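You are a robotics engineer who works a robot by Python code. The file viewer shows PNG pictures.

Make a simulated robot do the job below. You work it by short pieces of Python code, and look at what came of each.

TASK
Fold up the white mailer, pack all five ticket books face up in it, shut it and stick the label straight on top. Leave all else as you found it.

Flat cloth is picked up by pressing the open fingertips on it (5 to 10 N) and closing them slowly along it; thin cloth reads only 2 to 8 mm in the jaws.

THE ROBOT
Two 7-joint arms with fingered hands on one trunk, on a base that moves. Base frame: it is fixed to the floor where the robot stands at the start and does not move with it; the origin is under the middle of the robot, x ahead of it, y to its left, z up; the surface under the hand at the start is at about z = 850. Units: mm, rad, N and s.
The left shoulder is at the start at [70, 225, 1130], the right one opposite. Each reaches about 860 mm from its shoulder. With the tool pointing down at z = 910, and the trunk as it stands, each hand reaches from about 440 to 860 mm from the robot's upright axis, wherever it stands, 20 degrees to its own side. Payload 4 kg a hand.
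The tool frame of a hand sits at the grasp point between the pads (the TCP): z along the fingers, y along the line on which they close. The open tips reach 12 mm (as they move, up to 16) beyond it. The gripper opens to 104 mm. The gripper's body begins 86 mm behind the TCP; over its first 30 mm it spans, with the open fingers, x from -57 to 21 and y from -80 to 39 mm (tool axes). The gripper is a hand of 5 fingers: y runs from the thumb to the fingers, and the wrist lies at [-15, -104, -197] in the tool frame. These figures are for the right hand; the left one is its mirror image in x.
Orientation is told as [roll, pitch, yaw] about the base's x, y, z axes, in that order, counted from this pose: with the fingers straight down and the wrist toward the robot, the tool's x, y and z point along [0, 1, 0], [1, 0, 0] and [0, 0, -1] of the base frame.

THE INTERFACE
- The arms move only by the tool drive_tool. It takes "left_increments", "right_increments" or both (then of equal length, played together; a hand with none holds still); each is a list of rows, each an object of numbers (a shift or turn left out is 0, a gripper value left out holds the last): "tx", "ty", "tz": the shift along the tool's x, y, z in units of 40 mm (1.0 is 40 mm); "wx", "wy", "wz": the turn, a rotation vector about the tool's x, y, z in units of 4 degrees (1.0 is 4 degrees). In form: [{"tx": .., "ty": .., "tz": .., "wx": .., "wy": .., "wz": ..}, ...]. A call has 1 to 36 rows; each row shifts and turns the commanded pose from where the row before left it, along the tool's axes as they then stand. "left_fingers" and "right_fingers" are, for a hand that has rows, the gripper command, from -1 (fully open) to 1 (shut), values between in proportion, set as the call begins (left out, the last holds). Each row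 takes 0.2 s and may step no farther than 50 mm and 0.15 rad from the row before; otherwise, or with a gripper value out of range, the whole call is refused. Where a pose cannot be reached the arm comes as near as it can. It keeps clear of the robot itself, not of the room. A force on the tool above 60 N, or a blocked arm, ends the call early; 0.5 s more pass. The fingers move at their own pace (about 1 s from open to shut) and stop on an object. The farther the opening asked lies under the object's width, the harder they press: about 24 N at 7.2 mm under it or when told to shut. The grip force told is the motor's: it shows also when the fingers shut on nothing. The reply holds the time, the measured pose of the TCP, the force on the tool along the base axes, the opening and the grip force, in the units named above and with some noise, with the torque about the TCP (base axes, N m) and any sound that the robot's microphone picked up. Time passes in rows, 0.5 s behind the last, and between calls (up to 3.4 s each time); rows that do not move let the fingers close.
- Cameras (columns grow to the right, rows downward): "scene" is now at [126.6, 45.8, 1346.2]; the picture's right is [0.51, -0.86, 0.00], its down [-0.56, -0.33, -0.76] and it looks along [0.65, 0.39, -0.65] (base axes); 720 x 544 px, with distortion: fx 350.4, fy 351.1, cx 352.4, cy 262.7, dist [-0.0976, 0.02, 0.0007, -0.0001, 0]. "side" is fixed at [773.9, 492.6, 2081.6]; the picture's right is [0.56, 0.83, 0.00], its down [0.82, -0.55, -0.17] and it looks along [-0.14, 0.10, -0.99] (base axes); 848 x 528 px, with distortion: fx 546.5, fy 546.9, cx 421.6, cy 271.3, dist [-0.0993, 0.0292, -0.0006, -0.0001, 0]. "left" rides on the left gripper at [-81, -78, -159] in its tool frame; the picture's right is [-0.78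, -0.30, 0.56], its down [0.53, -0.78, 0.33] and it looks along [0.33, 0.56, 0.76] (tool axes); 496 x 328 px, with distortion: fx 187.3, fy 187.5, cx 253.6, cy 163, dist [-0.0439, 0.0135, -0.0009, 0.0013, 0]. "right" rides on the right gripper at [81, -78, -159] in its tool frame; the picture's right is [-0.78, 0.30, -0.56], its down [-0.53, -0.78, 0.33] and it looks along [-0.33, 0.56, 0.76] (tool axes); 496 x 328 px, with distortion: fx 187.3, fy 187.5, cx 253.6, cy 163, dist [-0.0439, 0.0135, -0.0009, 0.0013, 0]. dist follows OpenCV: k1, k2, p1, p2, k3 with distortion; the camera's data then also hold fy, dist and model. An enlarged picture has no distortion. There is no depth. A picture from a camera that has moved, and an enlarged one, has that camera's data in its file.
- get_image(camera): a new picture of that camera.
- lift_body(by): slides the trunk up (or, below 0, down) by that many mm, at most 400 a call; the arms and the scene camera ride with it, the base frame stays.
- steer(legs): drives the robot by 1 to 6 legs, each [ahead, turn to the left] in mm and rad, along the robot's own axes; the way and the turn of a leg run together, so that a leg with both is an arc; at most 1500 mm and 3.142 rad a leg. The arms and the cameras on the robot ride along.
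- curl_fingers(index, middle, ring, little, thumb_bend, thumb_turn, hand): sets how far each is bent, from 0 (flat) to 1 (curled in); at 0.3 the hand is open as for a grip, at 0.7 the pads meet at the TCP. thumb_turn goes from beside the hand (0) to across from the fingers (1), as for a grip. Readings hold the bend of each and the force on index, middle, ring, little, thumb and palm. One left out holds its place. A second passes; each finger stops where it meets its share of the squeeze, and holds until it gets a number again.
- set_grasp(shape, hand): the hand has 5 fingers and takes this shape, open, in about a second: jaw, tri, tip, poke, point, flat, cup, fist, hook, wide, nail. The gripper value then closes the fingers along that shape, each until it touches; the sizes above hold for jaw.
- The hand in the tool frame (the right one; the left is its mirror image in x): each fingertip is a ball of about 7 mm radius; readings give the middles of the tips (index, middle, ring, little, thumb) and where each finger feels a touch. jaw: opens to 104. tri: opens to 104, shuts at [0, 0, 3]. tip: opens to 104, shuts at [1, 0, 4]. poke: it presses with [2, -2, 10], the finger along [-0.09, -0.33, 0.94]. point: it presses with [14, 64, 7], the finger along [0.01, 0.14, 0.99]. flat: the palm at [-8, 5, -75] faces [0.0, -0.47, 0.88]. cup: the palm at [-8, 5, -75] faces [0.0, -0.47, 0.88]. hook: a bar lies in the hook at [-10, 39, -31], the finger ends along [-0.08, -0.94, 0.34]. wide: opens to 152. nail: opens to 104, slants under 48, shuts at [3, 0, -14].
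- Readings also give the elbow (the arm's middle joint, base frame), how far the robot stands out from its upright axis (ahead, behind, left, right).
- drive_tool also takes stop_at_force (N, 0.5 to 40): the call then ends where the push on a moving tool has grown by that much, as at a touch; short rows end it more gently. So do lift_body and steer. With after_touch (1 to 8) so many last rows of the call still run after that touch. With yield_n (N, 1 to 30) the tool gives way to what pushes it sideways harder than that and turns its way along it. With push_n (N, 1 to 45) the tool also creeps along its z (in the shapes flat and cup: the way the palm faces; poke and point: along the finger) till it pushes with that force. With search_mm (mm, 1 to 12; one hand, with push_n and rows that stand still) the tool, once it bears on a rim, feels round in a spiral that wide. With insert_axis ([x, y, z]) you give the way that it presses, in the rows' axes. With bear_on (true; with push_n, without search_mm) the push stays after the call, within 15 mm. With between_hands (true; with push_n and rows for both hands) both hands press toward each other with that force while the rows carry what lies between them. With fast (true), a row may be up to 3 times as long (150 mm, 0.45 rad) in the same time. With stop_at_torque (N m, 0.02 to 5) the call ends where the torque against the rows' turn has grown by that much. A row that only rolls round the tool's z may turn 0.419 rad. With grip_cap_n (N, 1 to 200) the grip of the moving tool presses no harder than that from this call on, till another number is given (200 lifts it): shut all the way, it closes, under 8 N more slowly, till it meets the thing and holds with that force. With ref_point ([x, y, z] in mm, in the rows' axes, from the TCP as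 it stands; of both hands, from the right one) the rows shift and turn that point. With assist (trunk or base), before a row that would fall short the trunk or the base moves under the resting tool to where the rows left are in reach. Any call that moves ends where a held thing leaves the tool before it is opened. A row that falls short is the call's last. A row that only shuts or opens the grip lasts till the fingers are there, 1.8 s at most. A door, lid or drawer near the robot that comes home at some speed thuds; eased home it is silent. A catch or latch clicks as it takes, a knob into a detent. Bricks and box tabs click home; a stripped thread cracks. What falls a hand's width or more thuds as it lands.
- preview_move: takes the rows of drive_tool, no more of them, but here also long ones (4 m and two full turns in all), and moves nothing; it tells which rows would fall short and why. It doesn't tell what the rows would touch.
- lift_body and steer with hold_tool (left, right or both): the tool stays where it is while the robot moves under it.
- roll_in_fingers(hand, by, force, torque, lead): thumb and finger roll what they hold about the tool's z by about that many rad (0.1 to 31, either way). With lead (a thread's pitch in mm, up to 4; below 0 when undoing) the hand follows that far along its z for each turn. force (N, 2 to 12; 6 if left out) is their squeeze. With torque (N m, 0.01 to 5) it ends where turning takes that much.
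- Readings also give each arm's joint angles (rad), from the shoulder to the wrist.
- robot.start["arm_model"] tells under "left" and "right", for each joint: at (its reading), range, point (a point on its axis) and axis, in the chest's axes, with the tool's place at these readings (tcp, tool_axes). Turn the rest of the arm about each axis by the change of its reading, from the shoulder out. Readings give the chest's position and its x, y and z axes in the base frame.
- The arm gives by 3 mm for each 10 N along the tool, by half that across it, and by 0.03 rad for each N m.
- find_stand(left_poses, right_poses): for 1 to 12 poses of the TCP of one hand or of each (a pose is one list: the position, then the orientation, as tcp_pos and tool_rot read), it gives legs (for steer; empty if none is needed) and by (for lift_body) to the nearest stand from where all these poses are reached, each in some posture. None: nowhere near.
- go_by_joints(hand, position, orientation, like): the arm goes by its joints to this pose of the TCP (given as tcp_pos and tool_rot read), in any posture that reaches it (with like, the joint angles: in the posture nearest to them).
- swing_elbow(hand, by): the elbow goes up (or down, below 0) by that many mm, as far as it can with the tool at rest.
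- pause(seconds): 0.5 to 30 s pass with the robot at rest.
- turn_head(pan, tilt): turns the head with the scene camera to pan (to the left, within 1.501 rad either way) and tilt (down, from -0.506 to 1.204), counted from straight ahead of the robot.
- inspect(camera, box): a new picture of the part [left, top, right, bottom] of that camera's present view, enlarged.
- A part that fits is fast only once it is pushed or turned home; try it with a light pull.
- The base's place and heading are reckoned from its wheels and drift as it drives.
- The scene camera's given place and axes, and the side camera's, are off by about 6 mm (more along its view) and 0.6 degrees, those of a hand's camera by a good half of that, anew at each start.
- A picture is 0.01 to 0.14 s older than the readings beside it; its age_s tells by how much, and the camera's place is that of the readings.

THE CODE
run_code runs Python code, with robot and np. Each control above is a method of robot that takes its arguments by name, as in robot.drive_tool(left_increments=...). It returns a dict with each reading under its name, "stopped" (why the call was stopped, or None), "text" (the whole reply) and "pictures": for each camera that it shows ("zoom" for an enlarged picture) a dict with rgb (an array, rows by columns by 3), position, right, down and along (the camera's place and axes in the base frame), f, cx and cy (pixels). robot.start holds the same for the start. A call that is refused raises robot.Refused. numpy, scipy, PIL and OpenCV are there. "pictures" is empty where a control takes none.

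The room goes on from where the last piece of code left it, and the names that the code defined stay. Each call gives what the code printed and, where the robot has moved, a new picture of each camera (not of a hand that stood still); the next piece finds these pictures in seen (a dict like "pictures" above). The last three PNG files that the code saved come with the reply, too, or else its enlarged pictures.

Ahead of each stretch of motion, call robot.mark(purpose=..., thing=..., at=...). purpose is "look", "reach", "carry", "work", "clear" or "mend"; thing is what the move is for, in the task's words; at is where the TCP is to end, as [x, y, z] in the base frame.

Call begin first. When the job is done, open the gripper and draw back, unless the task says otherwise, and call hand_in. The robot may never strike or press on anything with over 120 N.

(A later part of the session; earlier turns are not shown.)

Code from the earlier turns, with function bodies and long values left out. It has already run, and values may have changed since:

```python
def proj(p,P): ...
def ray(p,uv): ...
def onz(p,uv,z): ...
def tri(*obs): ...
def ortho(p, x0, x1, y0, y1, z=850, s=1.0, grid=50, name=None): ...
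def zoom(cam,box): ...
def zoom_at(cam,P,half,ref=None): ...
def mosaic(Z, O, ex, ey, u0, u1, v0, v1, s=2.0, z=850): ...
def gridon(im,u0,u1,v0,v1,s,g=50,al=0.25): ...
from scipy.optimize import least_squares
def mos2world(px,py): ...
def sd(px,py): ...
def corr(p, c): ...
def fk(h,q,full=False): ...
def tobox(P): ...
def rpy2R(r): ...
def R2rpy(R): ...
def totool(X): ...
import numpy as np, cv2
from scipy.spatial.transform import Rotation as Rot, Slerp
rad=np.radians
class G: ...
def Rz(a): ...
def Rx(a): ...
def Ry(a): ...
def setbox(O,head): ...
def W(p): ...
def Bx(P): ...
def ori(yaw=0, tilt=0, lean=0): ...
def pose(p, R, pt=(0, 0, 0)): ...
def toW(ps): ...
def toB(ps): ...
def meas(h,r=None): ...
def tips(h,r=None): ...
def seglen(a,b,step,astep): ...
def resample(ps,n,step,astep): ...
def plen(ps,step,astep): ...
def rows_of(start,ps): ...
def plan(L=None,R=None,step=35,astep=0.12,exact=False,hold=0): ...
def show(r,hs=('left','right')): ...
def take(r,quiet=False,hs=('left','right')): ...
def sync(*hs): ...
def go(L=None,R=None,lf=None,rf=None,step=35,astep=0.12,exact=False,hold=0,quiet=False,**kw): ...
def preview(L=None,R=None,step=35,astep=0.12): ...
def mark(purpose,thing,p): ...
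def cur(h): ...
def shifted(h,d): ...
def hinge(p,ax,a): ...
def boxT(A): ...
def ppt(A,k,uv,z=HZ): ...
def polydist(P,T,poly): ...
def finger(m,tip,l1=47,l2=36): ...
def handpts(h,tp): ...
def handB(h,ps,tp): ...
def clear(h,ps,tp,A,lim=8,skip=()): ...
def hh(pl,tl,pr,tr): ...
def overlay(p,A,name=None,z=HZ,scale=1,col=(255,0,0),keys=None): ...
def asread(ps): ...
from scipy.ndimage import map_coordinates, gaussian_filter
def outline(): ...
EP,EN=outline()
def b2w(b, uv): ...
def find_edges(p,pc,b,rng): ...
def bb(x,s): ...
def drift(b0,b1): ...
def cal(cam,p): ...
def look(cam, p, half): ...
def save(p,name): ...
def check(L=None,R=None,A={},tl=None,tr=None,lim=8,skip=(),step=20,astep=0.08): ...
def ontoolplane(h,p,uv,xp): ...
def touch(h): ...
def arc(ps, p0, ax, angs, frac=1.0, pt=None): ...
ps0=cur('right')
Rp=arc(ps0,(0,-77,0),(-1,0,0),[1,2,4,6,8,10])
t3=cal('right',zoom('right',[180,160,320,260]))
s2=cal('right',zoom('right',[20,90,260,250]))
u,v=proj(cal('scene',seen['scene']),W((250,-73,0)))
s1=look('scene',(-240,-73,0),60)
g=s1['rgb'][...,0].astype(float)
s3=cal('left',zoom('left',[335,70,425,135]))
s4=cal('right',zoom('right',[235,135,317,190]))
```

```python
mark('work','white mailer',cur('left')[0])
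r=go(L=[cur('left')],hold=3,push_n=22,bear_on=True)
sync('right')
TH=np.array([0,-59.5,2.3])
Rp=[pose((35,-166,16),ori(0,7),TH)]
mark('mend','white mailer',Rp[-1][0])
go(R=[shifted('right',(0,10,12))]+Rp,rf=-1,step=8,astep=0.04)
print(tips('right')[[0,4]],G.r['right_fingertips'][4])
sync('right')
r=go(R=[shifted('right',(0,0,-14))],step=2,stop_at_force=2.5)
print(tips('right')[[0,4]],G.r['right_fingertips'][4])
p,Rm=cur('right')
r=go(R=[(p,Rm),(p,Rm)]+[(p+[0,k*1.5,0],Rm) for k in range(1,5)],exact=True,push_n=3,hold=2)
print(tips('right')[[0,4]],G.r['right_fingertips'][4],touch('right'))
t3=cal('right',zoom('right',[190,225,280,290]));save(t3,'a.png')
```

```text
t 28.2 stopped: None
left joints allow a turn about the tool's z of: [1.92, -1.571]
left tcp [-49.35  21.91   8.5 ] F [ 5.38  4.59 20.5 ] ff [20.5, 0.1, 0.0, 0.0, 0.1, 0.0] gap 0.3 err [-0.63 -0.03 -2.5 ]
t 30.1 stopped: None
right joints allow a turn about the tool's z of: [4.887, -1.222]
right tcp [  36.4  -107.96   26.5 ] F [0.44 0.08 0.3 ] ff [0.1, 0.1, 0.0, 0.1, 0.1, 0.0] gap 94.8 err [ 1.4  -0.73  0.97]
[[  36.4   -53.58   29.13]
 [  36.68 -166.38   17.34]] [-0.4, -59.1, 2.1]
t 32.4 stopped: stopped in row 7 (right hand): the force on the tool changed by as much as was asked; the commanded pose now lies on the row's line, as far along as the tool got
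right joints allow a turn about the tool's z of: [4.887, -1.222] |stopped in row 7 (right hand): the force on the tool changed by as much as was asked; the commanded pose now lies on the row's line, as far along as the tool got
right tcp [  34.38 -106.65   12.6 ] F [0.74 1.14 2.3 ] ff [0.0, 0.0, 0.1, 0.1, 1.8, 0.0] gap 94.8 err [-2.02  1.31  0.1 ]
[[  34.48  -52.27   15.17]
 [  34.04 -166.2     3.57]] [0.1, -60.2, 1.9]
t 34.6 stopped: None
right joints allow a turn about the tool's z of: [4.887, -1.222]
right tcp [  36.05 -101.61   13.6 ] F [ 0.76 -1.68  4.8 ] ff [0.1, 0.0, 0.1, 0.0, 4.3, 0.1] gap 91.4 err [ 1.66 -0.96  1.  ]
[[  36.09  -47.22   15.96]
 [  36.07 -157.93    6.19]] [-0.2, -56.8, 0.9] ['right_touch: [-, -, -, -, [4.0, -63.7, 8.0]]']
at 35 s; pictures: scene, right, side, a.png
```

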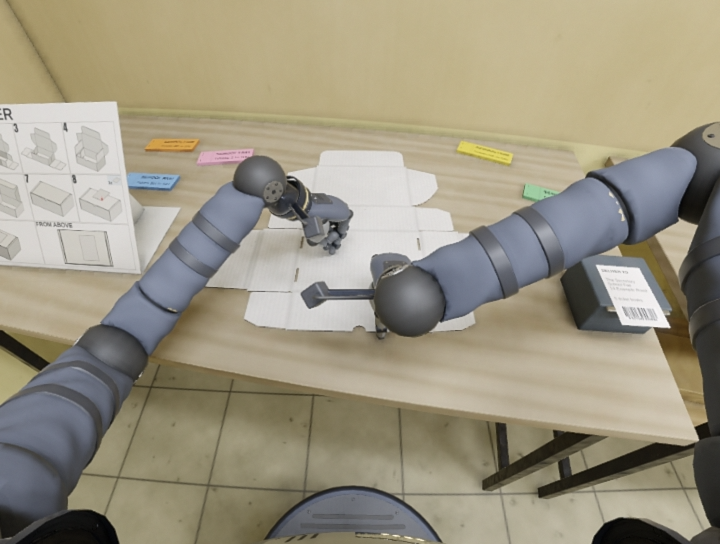

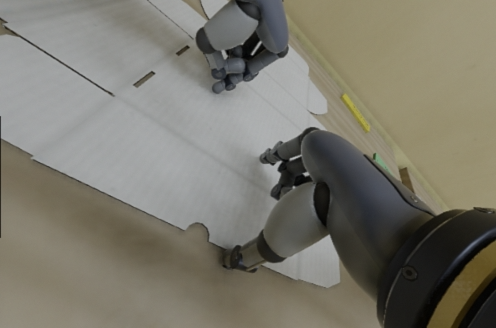

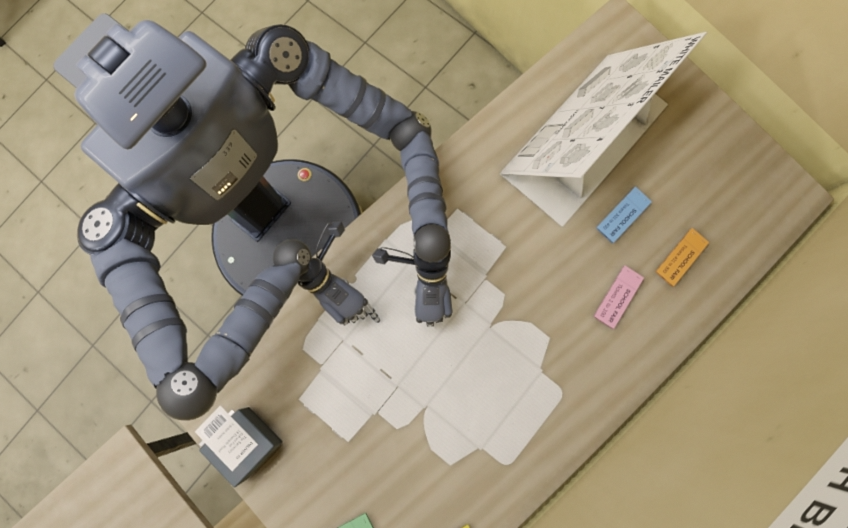

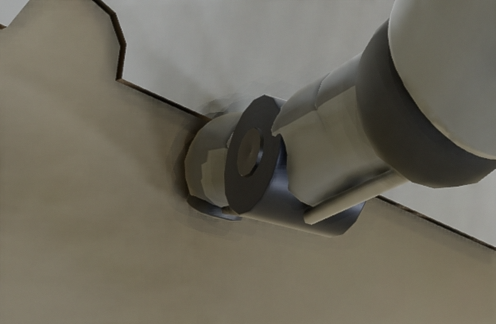

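```python
mark('mend','white mailer',cur('right')[0]+[0,20,-10])
take(robot.curl_fingers(hand='right',index=0.12,thumb_bend=0.16),hs=('right',))
TH=np.array(G.r['right_fingertips'][4]);print(G.r['right_fingertips'],G.r['right_bend'])
sync('right')
Rp=[pose((35,-164,11),ori(0,7),TH)]
check(R=Rp)
go(R=Rp,step=8)
print(tips('right')[[0,4]])
sync('right')
r=go(R=[shifted('right',(0,0,-11))],step=2,stop_at_force=2.5)
print(tips('right')[[0,4]],G.r['right_fingertips'][4],touch('right'))
t3=cal('right',zoom('right',[180,245,270,310]));save(t3,'a.png')
```

```text
t 36.6 stopped: None
right tcp [  35.09 -100.61   11.2 ] F [0.7  0.63 0.1 ] ff [0.1, 0.0, 0.1, 0.1, 0.0, 0.1] gap 136.7 err [-0.96  1.01 -2.4 ]
[[9.7, 79.5, -8.8], [-8.5, -2.9, -46.7], [-25.8, -7.0, -56.2], [-35.9, -7.8, -61.2], [3.3, -72.1, -2.3]] [0.13, 0.93, 0.95, 0.96, 0.17, 0.95]
1 hands (47.9, 'cam', 'cam', 0) [(('right', 'thumbT', 'table'), (4.0, 0)), (('right', 'thumbT', 'F'), (6.1, 0))]
t 37.5 stopped: None
right joints allow a turn about the tool's z of: [4.887, -1.222]
right tcp [ 40.32 -91.5   17.8 ] F [ 0.19 -0.06 -0.4 ] ff [0.0, 0.1, 0.1, 0.0, 0.0, 0.0] gap 138.7 err [2.02 0.66 0.3 ]
[[  31.34   -9.58   38.5 ]
 [  36.86 -162.42   12.08]]
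t 39.4 stopped: stopped in row 6 (right hand): the force on the tool changed by as much as was asked; the commanded pose now lies on the row's line, as far along as the tool got
right joints allow a turn about the tool's z of: [4.887, -1.222] |stopped in row 6 (right hand): the force on the tool changed by as much as was asked; the commanded pose now lies on the row's line, as far along as the tool got
right tcp [ 38.64 -92.26   9.7 ] F [-0.23 -0.45  2.6 ] ff [0.0, 0.0, 0.0, 0.0, 2.2, 0.0] gap 138.7 err [-1.68 -0.76  2.9 ]
[[  29.82  -10.27   30.15]
 [  35.65 -162.33    4.5 ]] [2.7, -70.2, -3.1] ['right_touch: [-, -, -, -, [2.2, -71.0, 3.2]]']
at 39 s; pictures: scene, right, side, a.png
```

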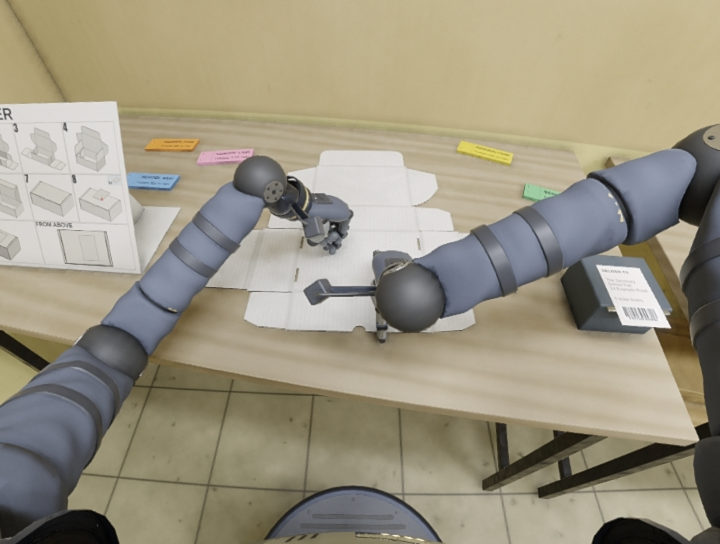

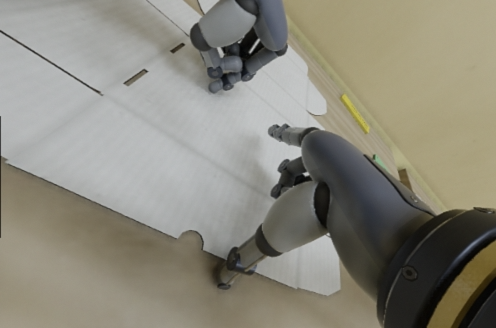

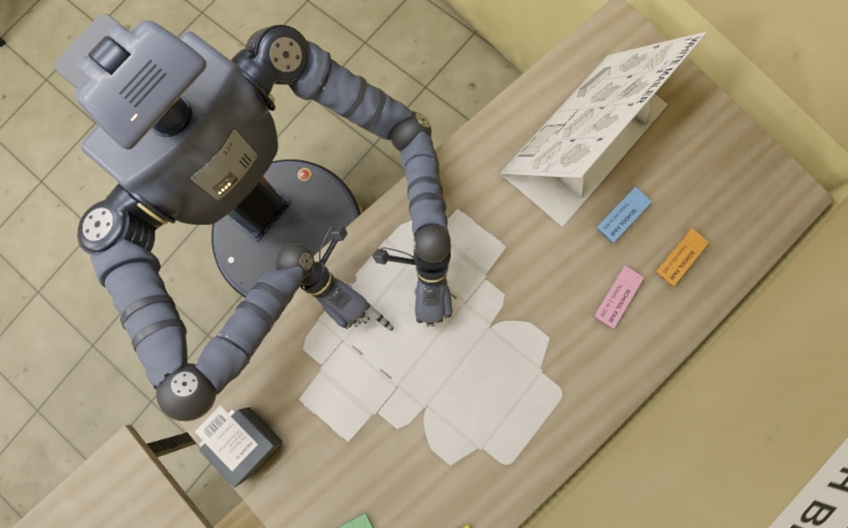

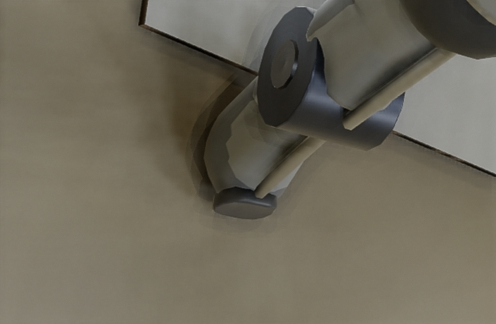

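```python
print(proj(t3,W(tips('right')[4])), ontoolplane('right',t3,[(247,160),(245,203)],2.7))
print('edge',Bx(onz(t3,[(140,24),(250,70),(490,170)],851.9+0.2)))
print('ball',Bx(onz(t3,[(247,160),(245,203),(204,160)],851.9+4.5)))
im=overlay(t3,{},z=0.2,scale=2);u,v=proj(t3,W(tips('right')[4]))*2;cv2.circle(im,(int(u),int(v)),int(2*7*t3['f']/178),(0,255,0),1);save(np.clip(im*1.5,0,255).astype(np.uint8),'a.png')
```

```text
[246.81 112.63] [[  2.7  -76.57  -8.87]
 [  2.7  -81.91 -12.95]]
edge [[  13.63 -155.41    0.2 ]
 [  35.97 -155.24    0.2 ]
 [  93.67 -154.73    0.2 ]]
ball [[  38.19 -168.66    4.5 ]
 [  40.03 -174.29    4.5 ]
 [  30.7  -170.79    4.5 ]]
at 39 s; pictures: a.png
```

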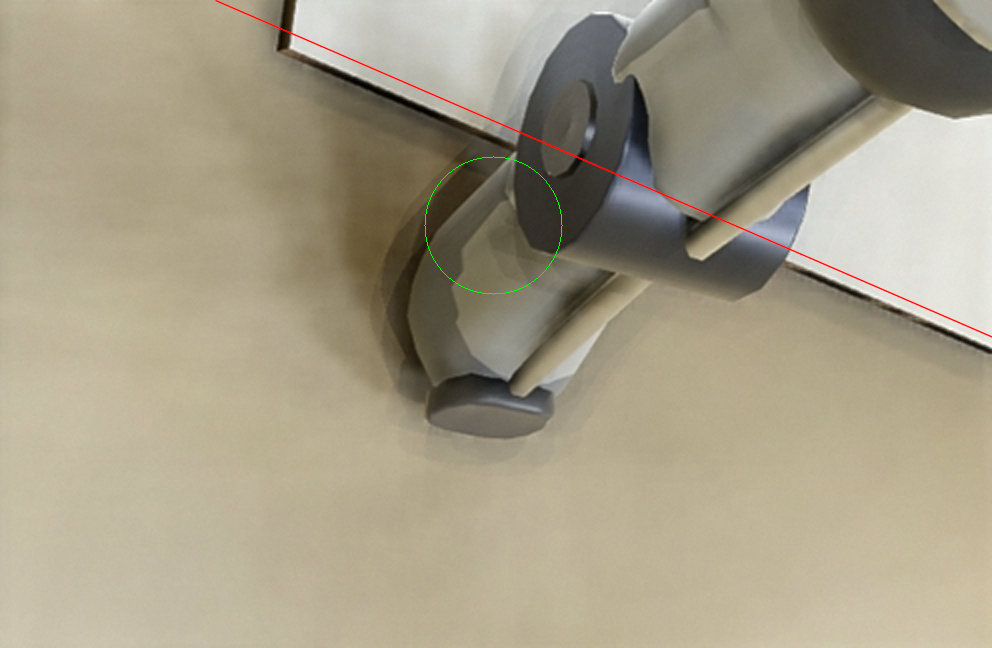

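```python
mark('work','white mailer',cur('right')[0]+[0,12,0])
p,Rm=cur('right')
r=go(R=[(p+[0,k*1.5,0],Rm) for k in range(1,8)],exact=True,push_n=3,hold=2)
print(tips('right')[[4]],G.r['right_fingertips'][4],touch('right'))
t3=cal('right',zoom('right',[180,245,270,310]));save(np.clip(t3['rgb']*1.5,0,255).astype(np.uint8),'a.png')
```

```text
t 41.3 stopped: None
right joints allow a turn about the tool's z of: [4.887, -1.222]
right tcp [ 38.23 -82.15   9.1 ] F [-0.97 -3.36  2.7 ] ff [0.1, 0.0, 0.0, 0.0, 3.5, 0.0] gap 141.7 err [-0.41 -0.39 -0.6 ]
[[  36.81 -155.23    5.35]] [1.4, -73.0, -5.1] ['right_touch: [-, -, -, -, [0.7, -70.3, -0.3]]']
at 41 s; pictures: scene, right, side, a.png
```

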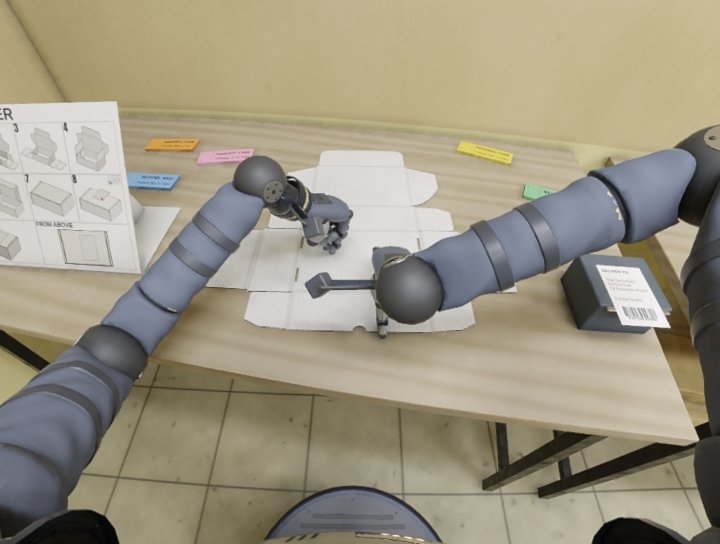

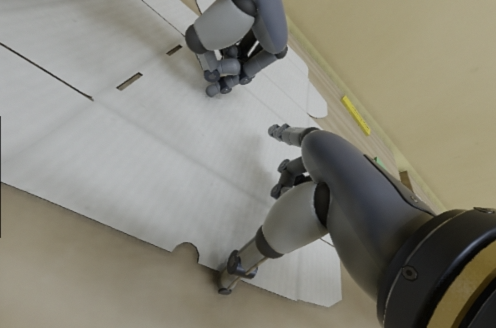

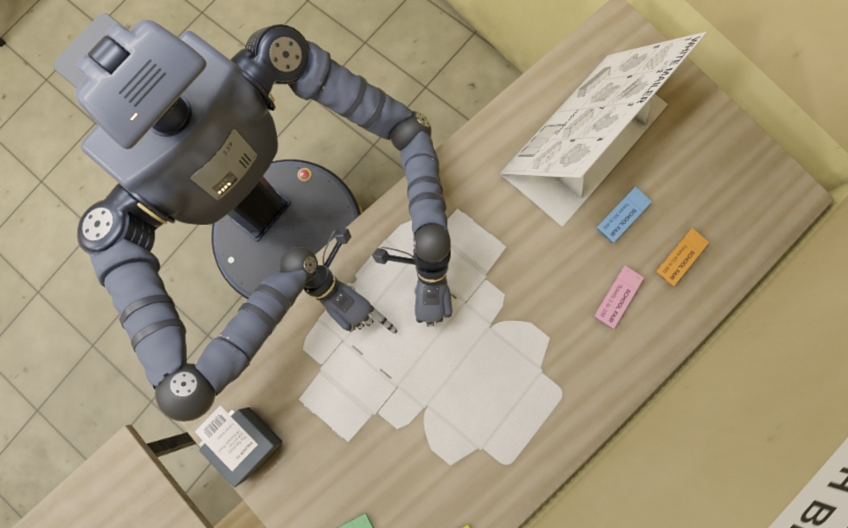

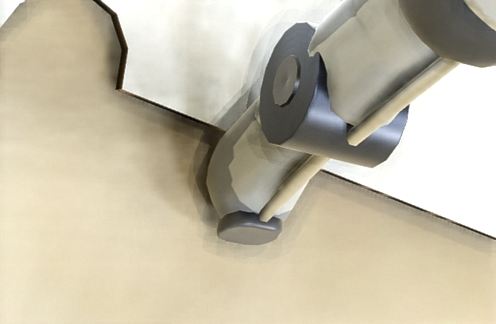

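```python
p,Rm=cur('right')
mark('work','white mailer',p+[0,5,6])
r=go(R=[(p+[0,k*1.5,0],Rm) for k in range(1,5)],exact=True,push_n=4,hold=2)
print(tips('right')[[4]],G.r['right_fingertips'][4],touch('right'),np.array(G.r['left_ft_force'])@G.B)
t3=cal('right',zoom('right',[180,245,270,310]));save(np.clip(t3['rgb']*1.5,0,255).astype(np.uint8),'a.png')
```

```text
t 42.7 stopped: None
right joints allow a turn about the tool's z of: [4.887, -1.222]
right tcp [ 39.91 -77.75   8.  ] F [-0.71 -5.    4.2 ] ff [0.0, 0.1, 0.0, 0.0, 5.3, 0.0] gap 145.3 err [ 1.69 -1.6  -1.1 ]
[[  38.89 -155.86    6.14]] [1.0, -77.8, -7.2] ['right_touch: [-, -, -, -, [1.2, -75.0, -2.1]]'] [ 3.11  3.58 19.9 ]
at 43 s; pictures: scene, right, side, a.png
```

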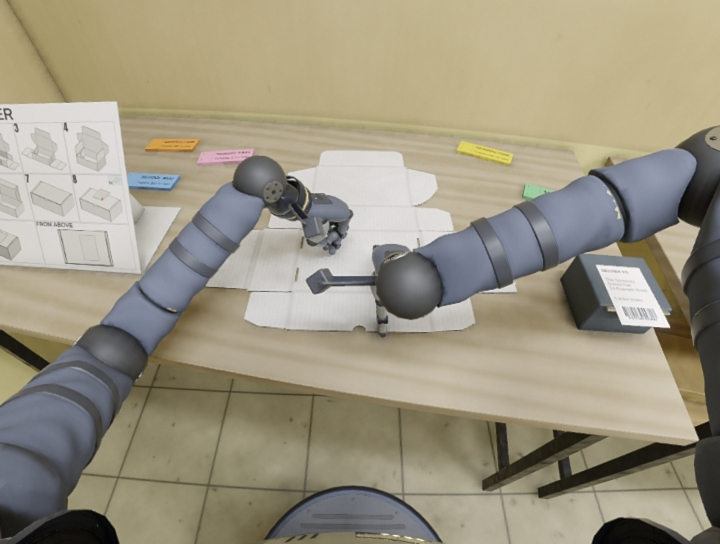

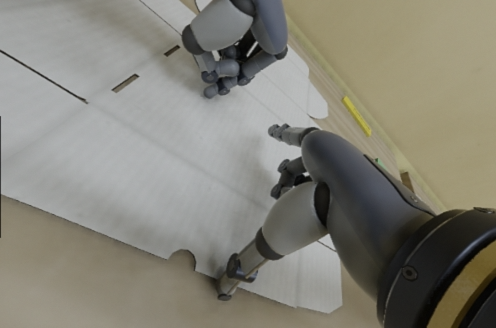

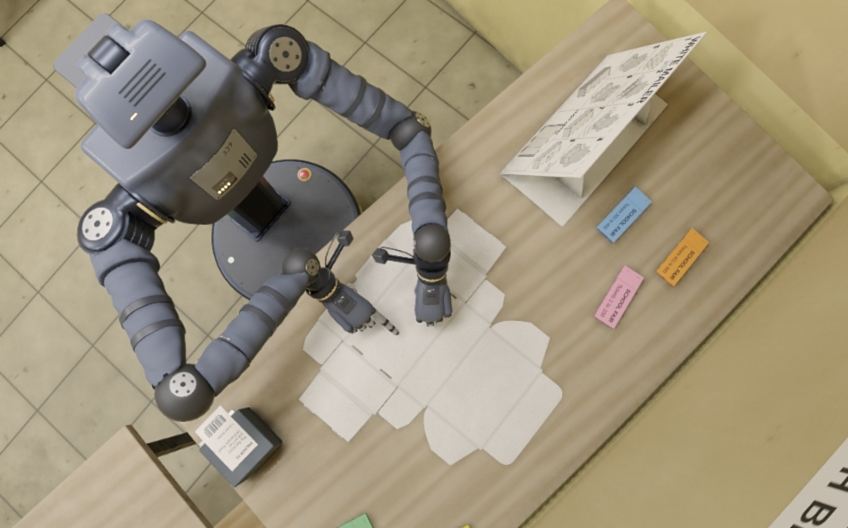

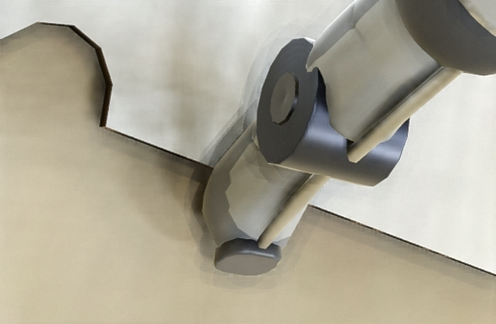

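```python
p,Rm=cur('right');THb=np.array([1.5,-81,-3.])
q=p+Rm@THb;print(q)
Rp=[pose(q+[0,0.35*k,1.8*k],Rx(1.3*k)@Rm,THb) for k in range(1,8)]
mark('work','white mailer',Rp[-1][0])
r=go(R=Rp,exact=True,hold=2)
print(tips('right')[[4]],G.r['right_fingertips'][4],touch('right'),np.array(G.r['left_ft_force'])@G.B)
t3=cal('right',zoom('right',[180,245,270,310]));save(np.clip(t3['rgb']*1.5,0,255).astype(np.uint8),'a.png')
```

```text
[  38.4  -158.55    1.6 ]
t 44.8 stopped: None
right joints allow a turn about the tool's z of: [4.887, -1.396]
right tcp [ 39.84 -74.4   31.4 ] F [-0.78  0.54 -0.7 ] ff [0.0, 0.0, 0.0, 0.1, 0.1, 0.1] gap 137.2 err [-0.07  2.93 -1.9 ]
[[  39.61 -141.62   14.04]] [0.3, -69.4, -2.1] [] [ 6.22  3.51 21.  ]
at 45 s; pictures: scene, right, side, a.png
```

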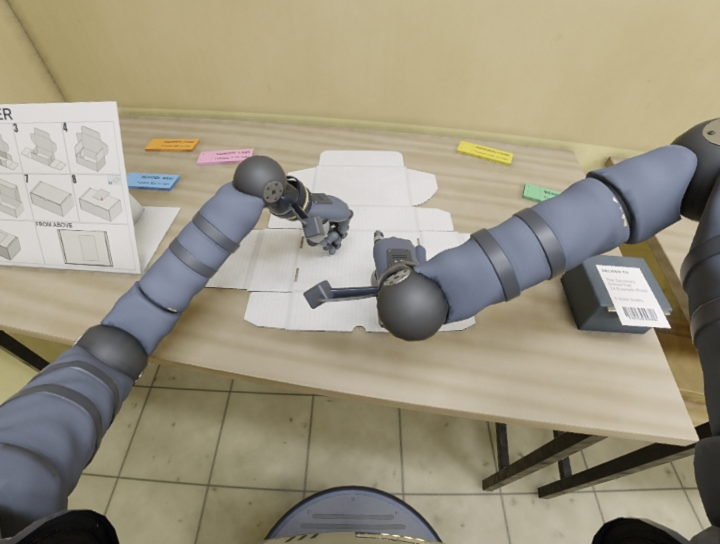

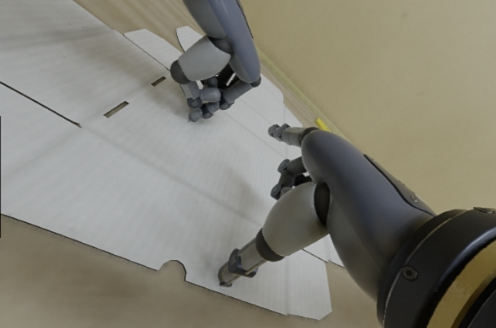

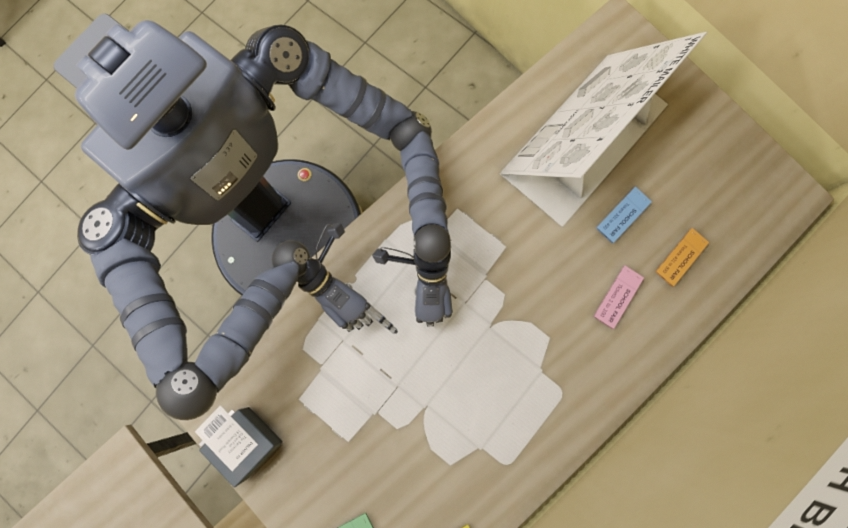

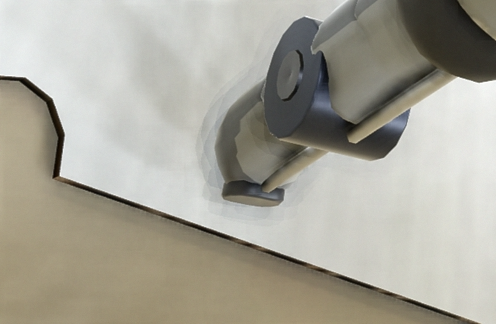

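```python
im=np.clip(cv2.resize(t3['rgb'],None,fx=2,fy=2)*1.5,0,255).astype(np.uint8);u,v=proj(t3,W(tips('right')[4]))*2;cv2.circle(im,(int(u),int(v)),5,(0,255,0),-1);save(im,'a.png')
def drawtips(p,hs=('left','right'),scale=2,gain=1.3):
    im=np.clip(cv2.resize(p['rgb'],None,fx=scale,fy=scale,interpolation=cv2.INTER_CUBIC)*gain,0,255).astype(np.uint8)
    for h in hs:
        for t in tips(h):
            P=W(t);d=P-p['position'];dn=d/np.linalg.norm(d)
            if d@p['along']<20: continue
            a=np.cross(dn,[0,0,1]);a/=np.linalg.norm(a);b=np.cross(dn,a);th=np.linspace(0,6.29,30)[:,None]
            uv=(proj(p,P+7*(np.cos(th)*a+np.sin(th)*b))+.5)*scale-.5
            if np.abs(uv).max()<5000: cv2.polylines(im,[np.round(uv*8).astype(np.int32)],True,(0,255,0),1,cv2.LINE_AA,3)
    return im
save(drawtips(cal('right',zoom('right',[170,70,340,300]))),'b.png')
save(drawtips(cal('left',zoom('left',[200,60,496,260]))),'c.png')
print(G.r['right_fingertips'],G.r['right_bend'])
```

```text
[[9.1, 83.8, -10.7], [-8.5, -2.9, -46.7], [-25.8, -7.0, -56.2], [-35.9, -7.8, -61.2], [0.3, -69.4, -2.1]] [0.11, 0.93, 0.95, 0.96, 0.25, 0.96]
at 45 s; pictures: a.png, b.png, c.png
```

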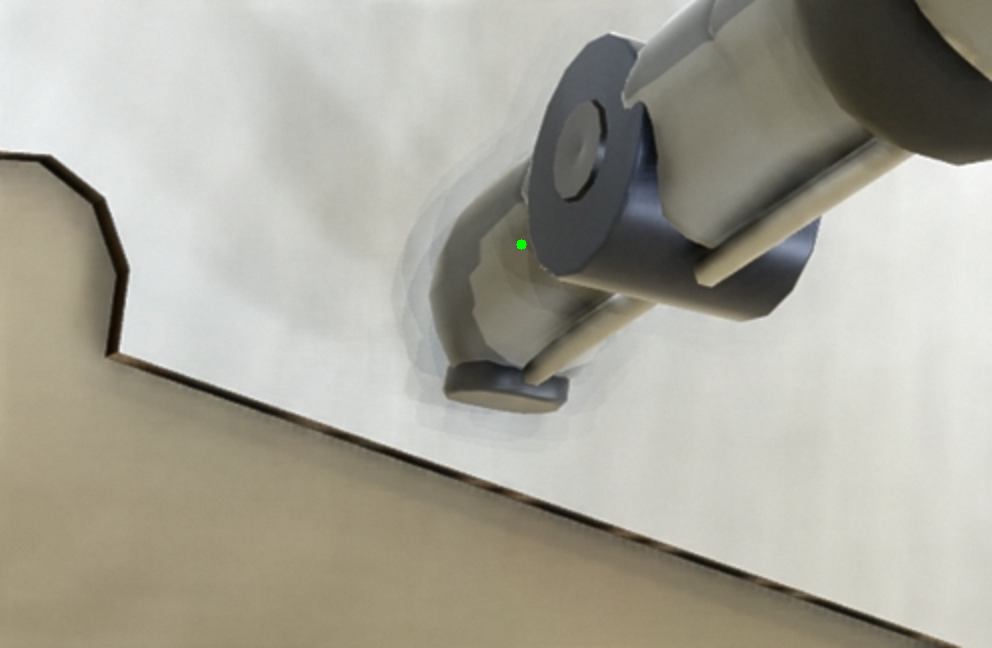

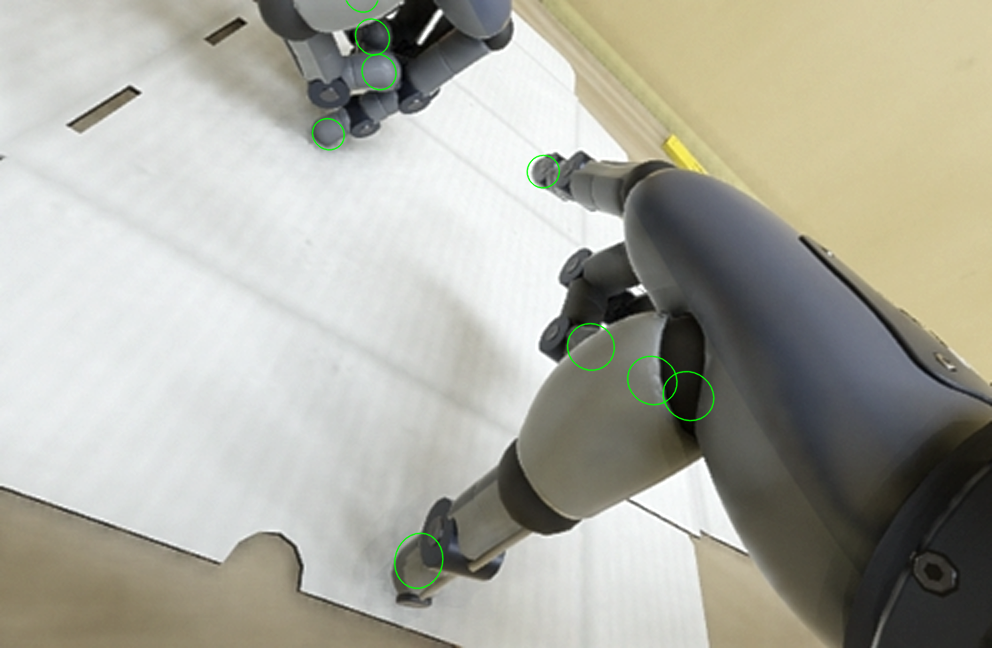

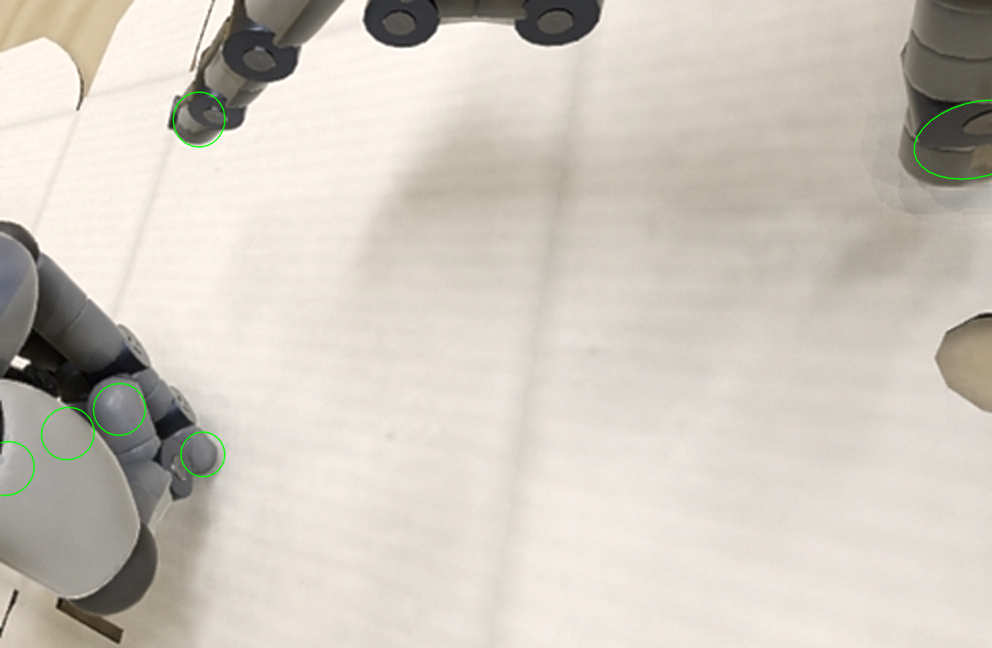

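```python
setbox((674.63,501.71,849.9),16.1)
def tomos(ps,u0,u1,v0,v1,s,z,name=None,g=50):
    im=mosaic(ps,G.O,G.B[:2,0],G.B[:2,1],u0,u1,v0,v1,s,G.O[2]+z)
    im=gridon(im,u0,u1,v0,v1,s,g)
    if name: save(im,name)
    return im
sc=cal('scene',robot.get_image(camera='scene')['pictures']['scene']);sdp=cal('side',robot.get_image(camera='side')['pictures']['side'])
tomos([sc],-500,520,-400,0,1.2,0,'a.png');tomos([sdp],-500,520,-400,0,1.2,0,'b.png')
save(cal('scene',zoom('scene',[120,330,360,420])),'c.png')
```

```text
at 45 s; pictures: a.png, b.png, c.png
```

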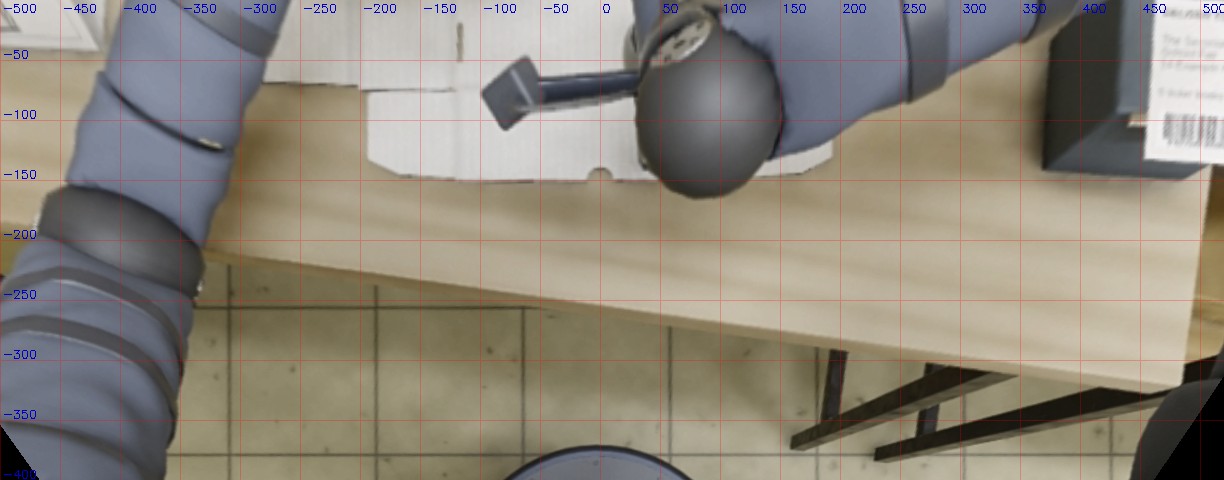

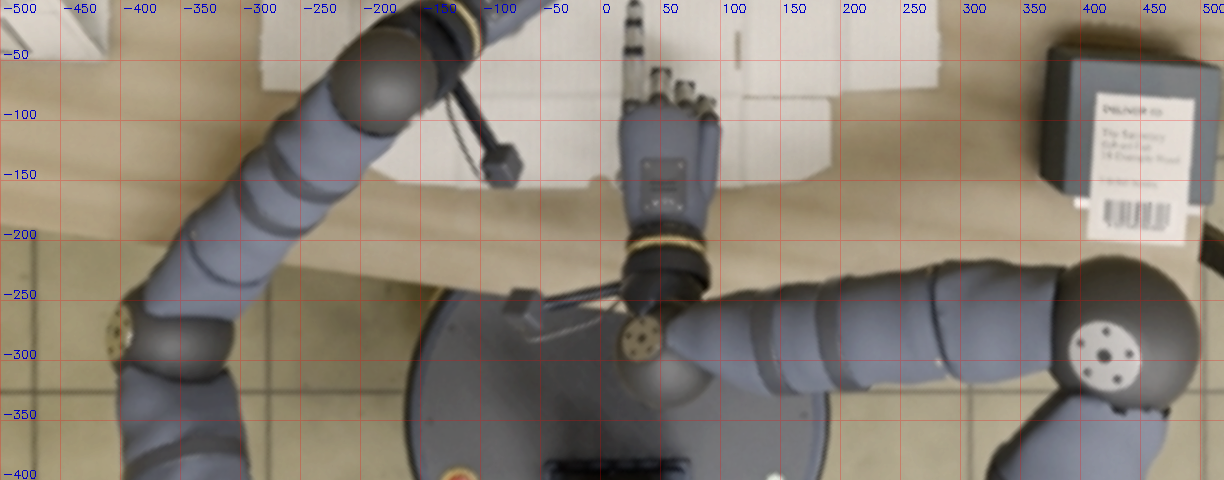

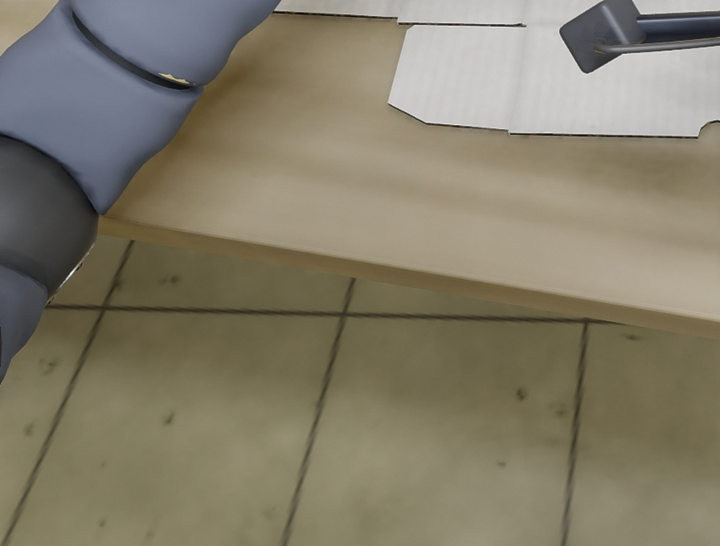

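```python
sync()
TP=np.array(G.r['right_fingertips']);mid=(TP[0]+TP[4])/2
Rp=[pose((85,20,32),ori(0,2),mid),pose((95,50,20),ori(0,-3),mid)]
Lp=[shifted('left',(-8,-5,35))]
check(Lp,Rp)
mark('reach','white mailer',Rp[-1][0])
go(Lp,Rp,step=25)
sync()
print(tips('right')[[0,4]])
r=go(R=[shifted('right',(0,0,-18))],step=3,stop_at_force=4)
r=go(R=[cur('right')],hold=3,push_n=9)
print(tips('right')[[0,4]],touch('right'))
```

```text
7 hands (8.2, 'cam', 'cam', 2) [(('left', 'indexT', 'base'), (6.0, 0)), (('left', 'indexT', 'table'), (8.0, 0))]
t 47.2 stopped: None
left joints allow a turn about the tool's z of: [2.094, -1.396] |right joints allow a turn about the tool's z of: [2.269, -0.698]
left tcp [-59.31  14.8   33.2 ] F [0.34 0.11 0.4 ] ff [0.0, 0.0, 0.1, 0.0, 0.1, 0.0] gap 0.3 err [ -2.37  -0.65 -11.  ]
right tcp [100.11  41.74  12.9 ] F [ 0.32  0.01 -0.2 ] ff [0.0, 0.0, 0.1, 0.0, 0.0, 0.1] gap 137.2 err [ 0.41 -0.73 -1.09]
[[ 91.16 126.02  18.96]
 [ 99.67 -27.43  18.81]]
t 48.9 stopped: stopped in row 6 (right hand): the force on the tool changed by as much as was asked; the commanded pose now lies on the row's line, as far along as the tool got
right joints allow a turn about the tool's z of: [2.269, -0.698] |stopped in row 6 (right hand): the force on the tool changed by as much as was asked; the commanded pose now lies on the row's line, as far along as the tool got
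right tcp [97.86 42.6   2.5 ] F [0.04 1.24 1.4 ] ff [0.1, 0.0, 0.0, 0.0, 1.7, 0.1] gap 141.1 err [-2.25  0.86  7.6 ]
t 50.2 stopped: None
right joints allow a turn about the tool's z of: [2.269, -0.698]
right tcp [97.84 43.23  2.5 ] F [-0.23  1.    8.2 ] ff [2.9, 0.1, 0.0, 0.0, 5.6, 0.0] gap 138.0 err [-0.03  0.63  0.  ]
[[ 90.62 126.25   8.28]
 [ 98.64 -26.05   8.57]] ['right_touch: [[7.9, 82.0, -5.3], -, -, -, [-1.2, -69.6, 3.1]]']
at 50 s; pictures: scene, right, left, side
```

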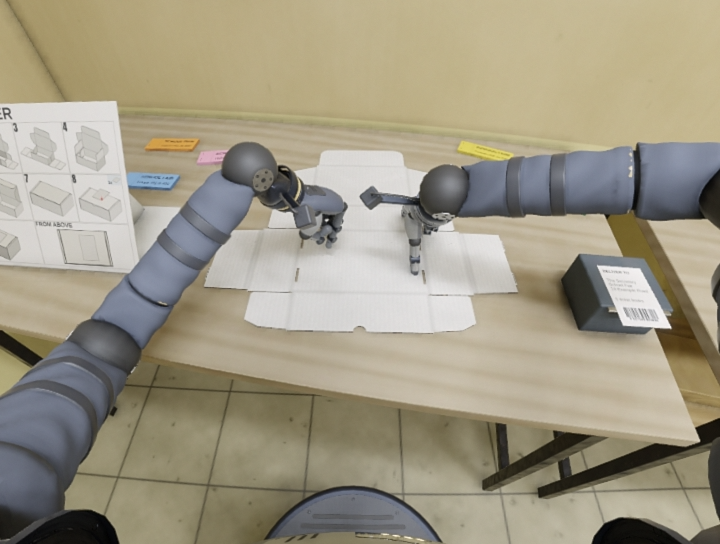

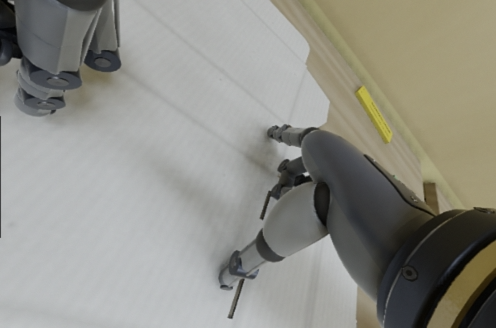

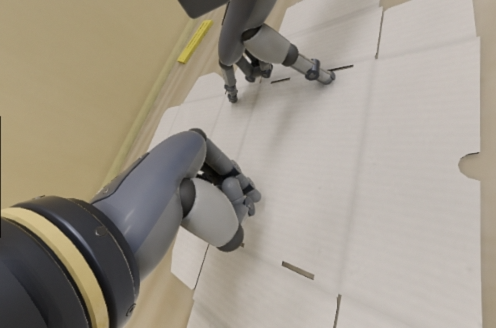

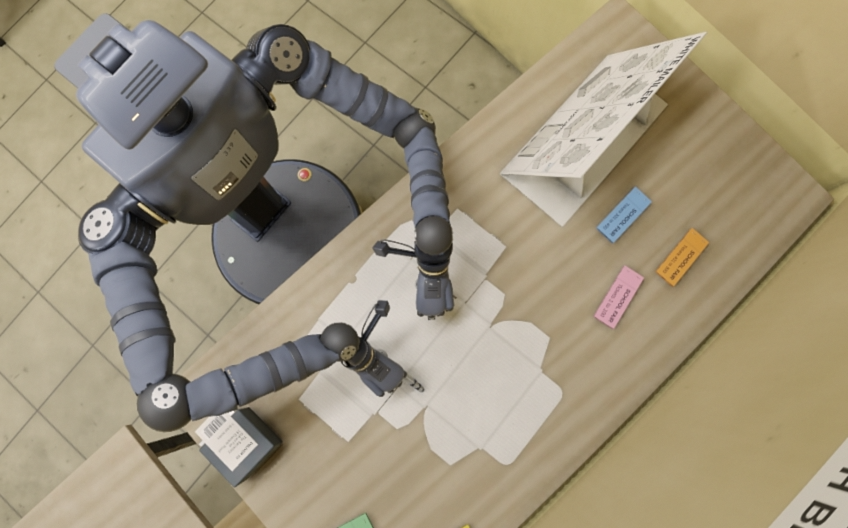

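```python
p,Rm=cur('right')
def moved(ps,du,dv,da): return (Rz(da)@ps[0]+[du,dv,0],Rz(da)@ps[1])
Rp=[moved((p,Rm),45*t*t,-211*t,-8.45*t) for t in np.linspace(0,1,9)[1:]]
check(R=Rp,lim=-5)
mark('carry','white mailer',Rp[-1][0])
r=go(R=Rp,step=14,push_n=9,hold=1)
print(tips('right')[[0,4]])
```

```text
12 hands (41.4, 'cam', 'cam', 2) []
t 51.6 stopped: stopped in row 5 (right hand): the held thing left the tool; the commanded pose is now the measured one
right joints allow a turn about the tool's z of: [5.236, -0.698] |stopped in row 5 (right hand): the held thing left the tool; the commanded pose is now the measured one
right tcp [101.65   0.19   3.1 ] F [-0.33  0.3   3.3 ] ff [1.7, 0.0, 0.0, 0.1, 1.2, 0.1] gap 139.7 err [-46.48 182.8    0.6 ]
[[ 94.53  85.23   9.43]
 [ 99.88 -69.23  10.83]]
at 52 s; pictures: scene, right, side
```

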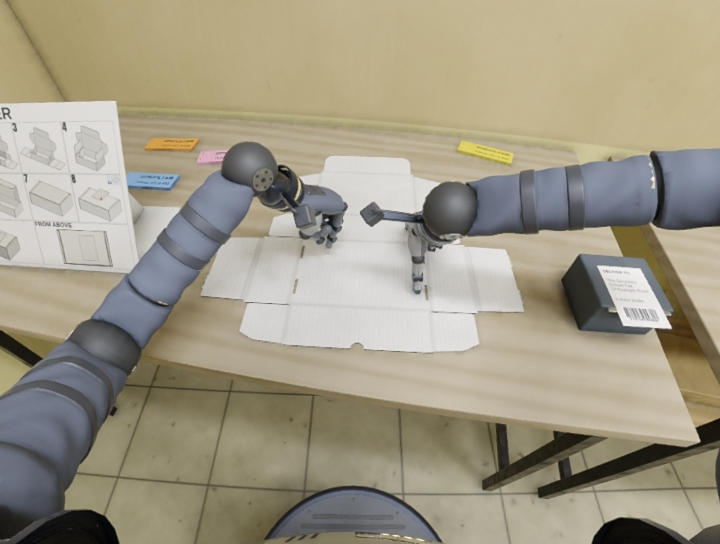

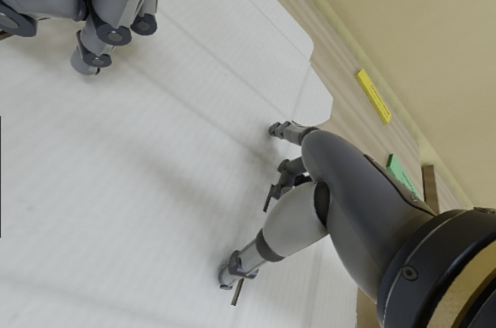

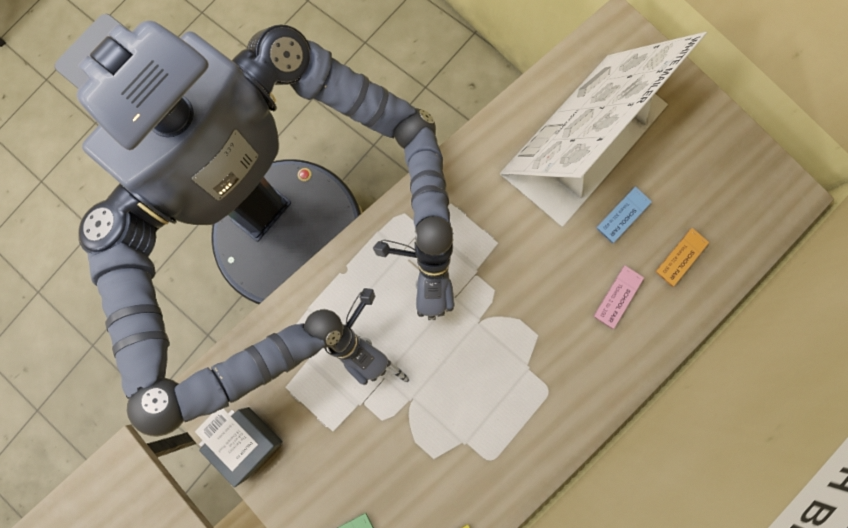

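```python
def fitflat(pics,b0,rngs=(12,6,3,2),mask=None):
    b=np.array(b0,float)
    for rng in rngs:
        M=[(p,*find_edges(p,p,b,rng)) for p in pics]
        def f(x):
            r=[]
            for p,idx,uv in M:
                if len(idx)==0: continue
                if mask is not None: k=mask(EP[idx]);idx=idx[k];uv=uv[k]
                if len(idx)==0: continue
                P=onz(p,uv,b[2]).reshape(-1,3);a=rad(x[2]);d=P[:,:2]-x[:2]
                q=np.c_[d[:,0]*np.sin(a)-d[:,1]*np.cos(a),d[:,0]*np.cos(a)+d[:,1]*np.sin(a)]
                r.append(((q-EP[idx])*EN[idx]).sum(1)/0.7)
            return np.concatenate(r)
        s=least_squares(f,b[[0,1,3]],loss='cauchy');b[[0,1,3]]=s.x
    print('fit',b,len(s.fun),np.median(abs(s.fun))*.7);return b
o=W((0,-40,0))
b=fitflat([look('side',(0,30,0),200)],[o[0],o[1],855.9,14.5])
print(Bx(b[:3]),b[3]-16.1)
def slide_to(b,tgt,ang):
    c=Bx(b[:3]);c[2]=0;p,Rm=cur('right');da=ang-(b[3]-G.head);tgt=np.array([*tgt,0.])
    return [(c+(tgt-c)*[t*t,t,0]+Rz(da*t)@(p-c),Rz(da*t)@Rm) for t in np.linspace(0,1,9)[1:]]
Rp=slide_to(b,(45,-211),-8.45)
mark('carry','white mailer',Rp[-1][0])
r=go(R=[cur('right')]*3+resample([cur('right')]+Rp,16,14,0.12),exact=True,push_n=9,hold=1)
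print(tips('right')[[0,4]])
```

```text
fit [646.43 491.72 855.9   14.25] 171 0.19522920003913669
[  1.78 -29.87   6.  ] -1.8546476505783875
t 55.5 stopped: stopped in row 18 (right hand): the held thing left the tool; the commanded pose is now the measured one
right joints allow a turn about the tool's z of: [4.887, -1.047] |stopped in row 18 (right hand): the held thing left the tool; the commanded pose is now the measured one
right tcp [ 132.02 -153.88    1.7 ] F [ 0.29 -0.08  4.2 ] ff [3.6, 0.0, 0.0, 0.0, 0.8, 0.0] gap 139.3 err [-15.65  38.74  -1.4 ]
[[ 133.25  -70.24    6.75]
 [ 123.82 -222.8     9.77]]
at 56 s; pictures: scene, right, side, 116_zoom.png
```

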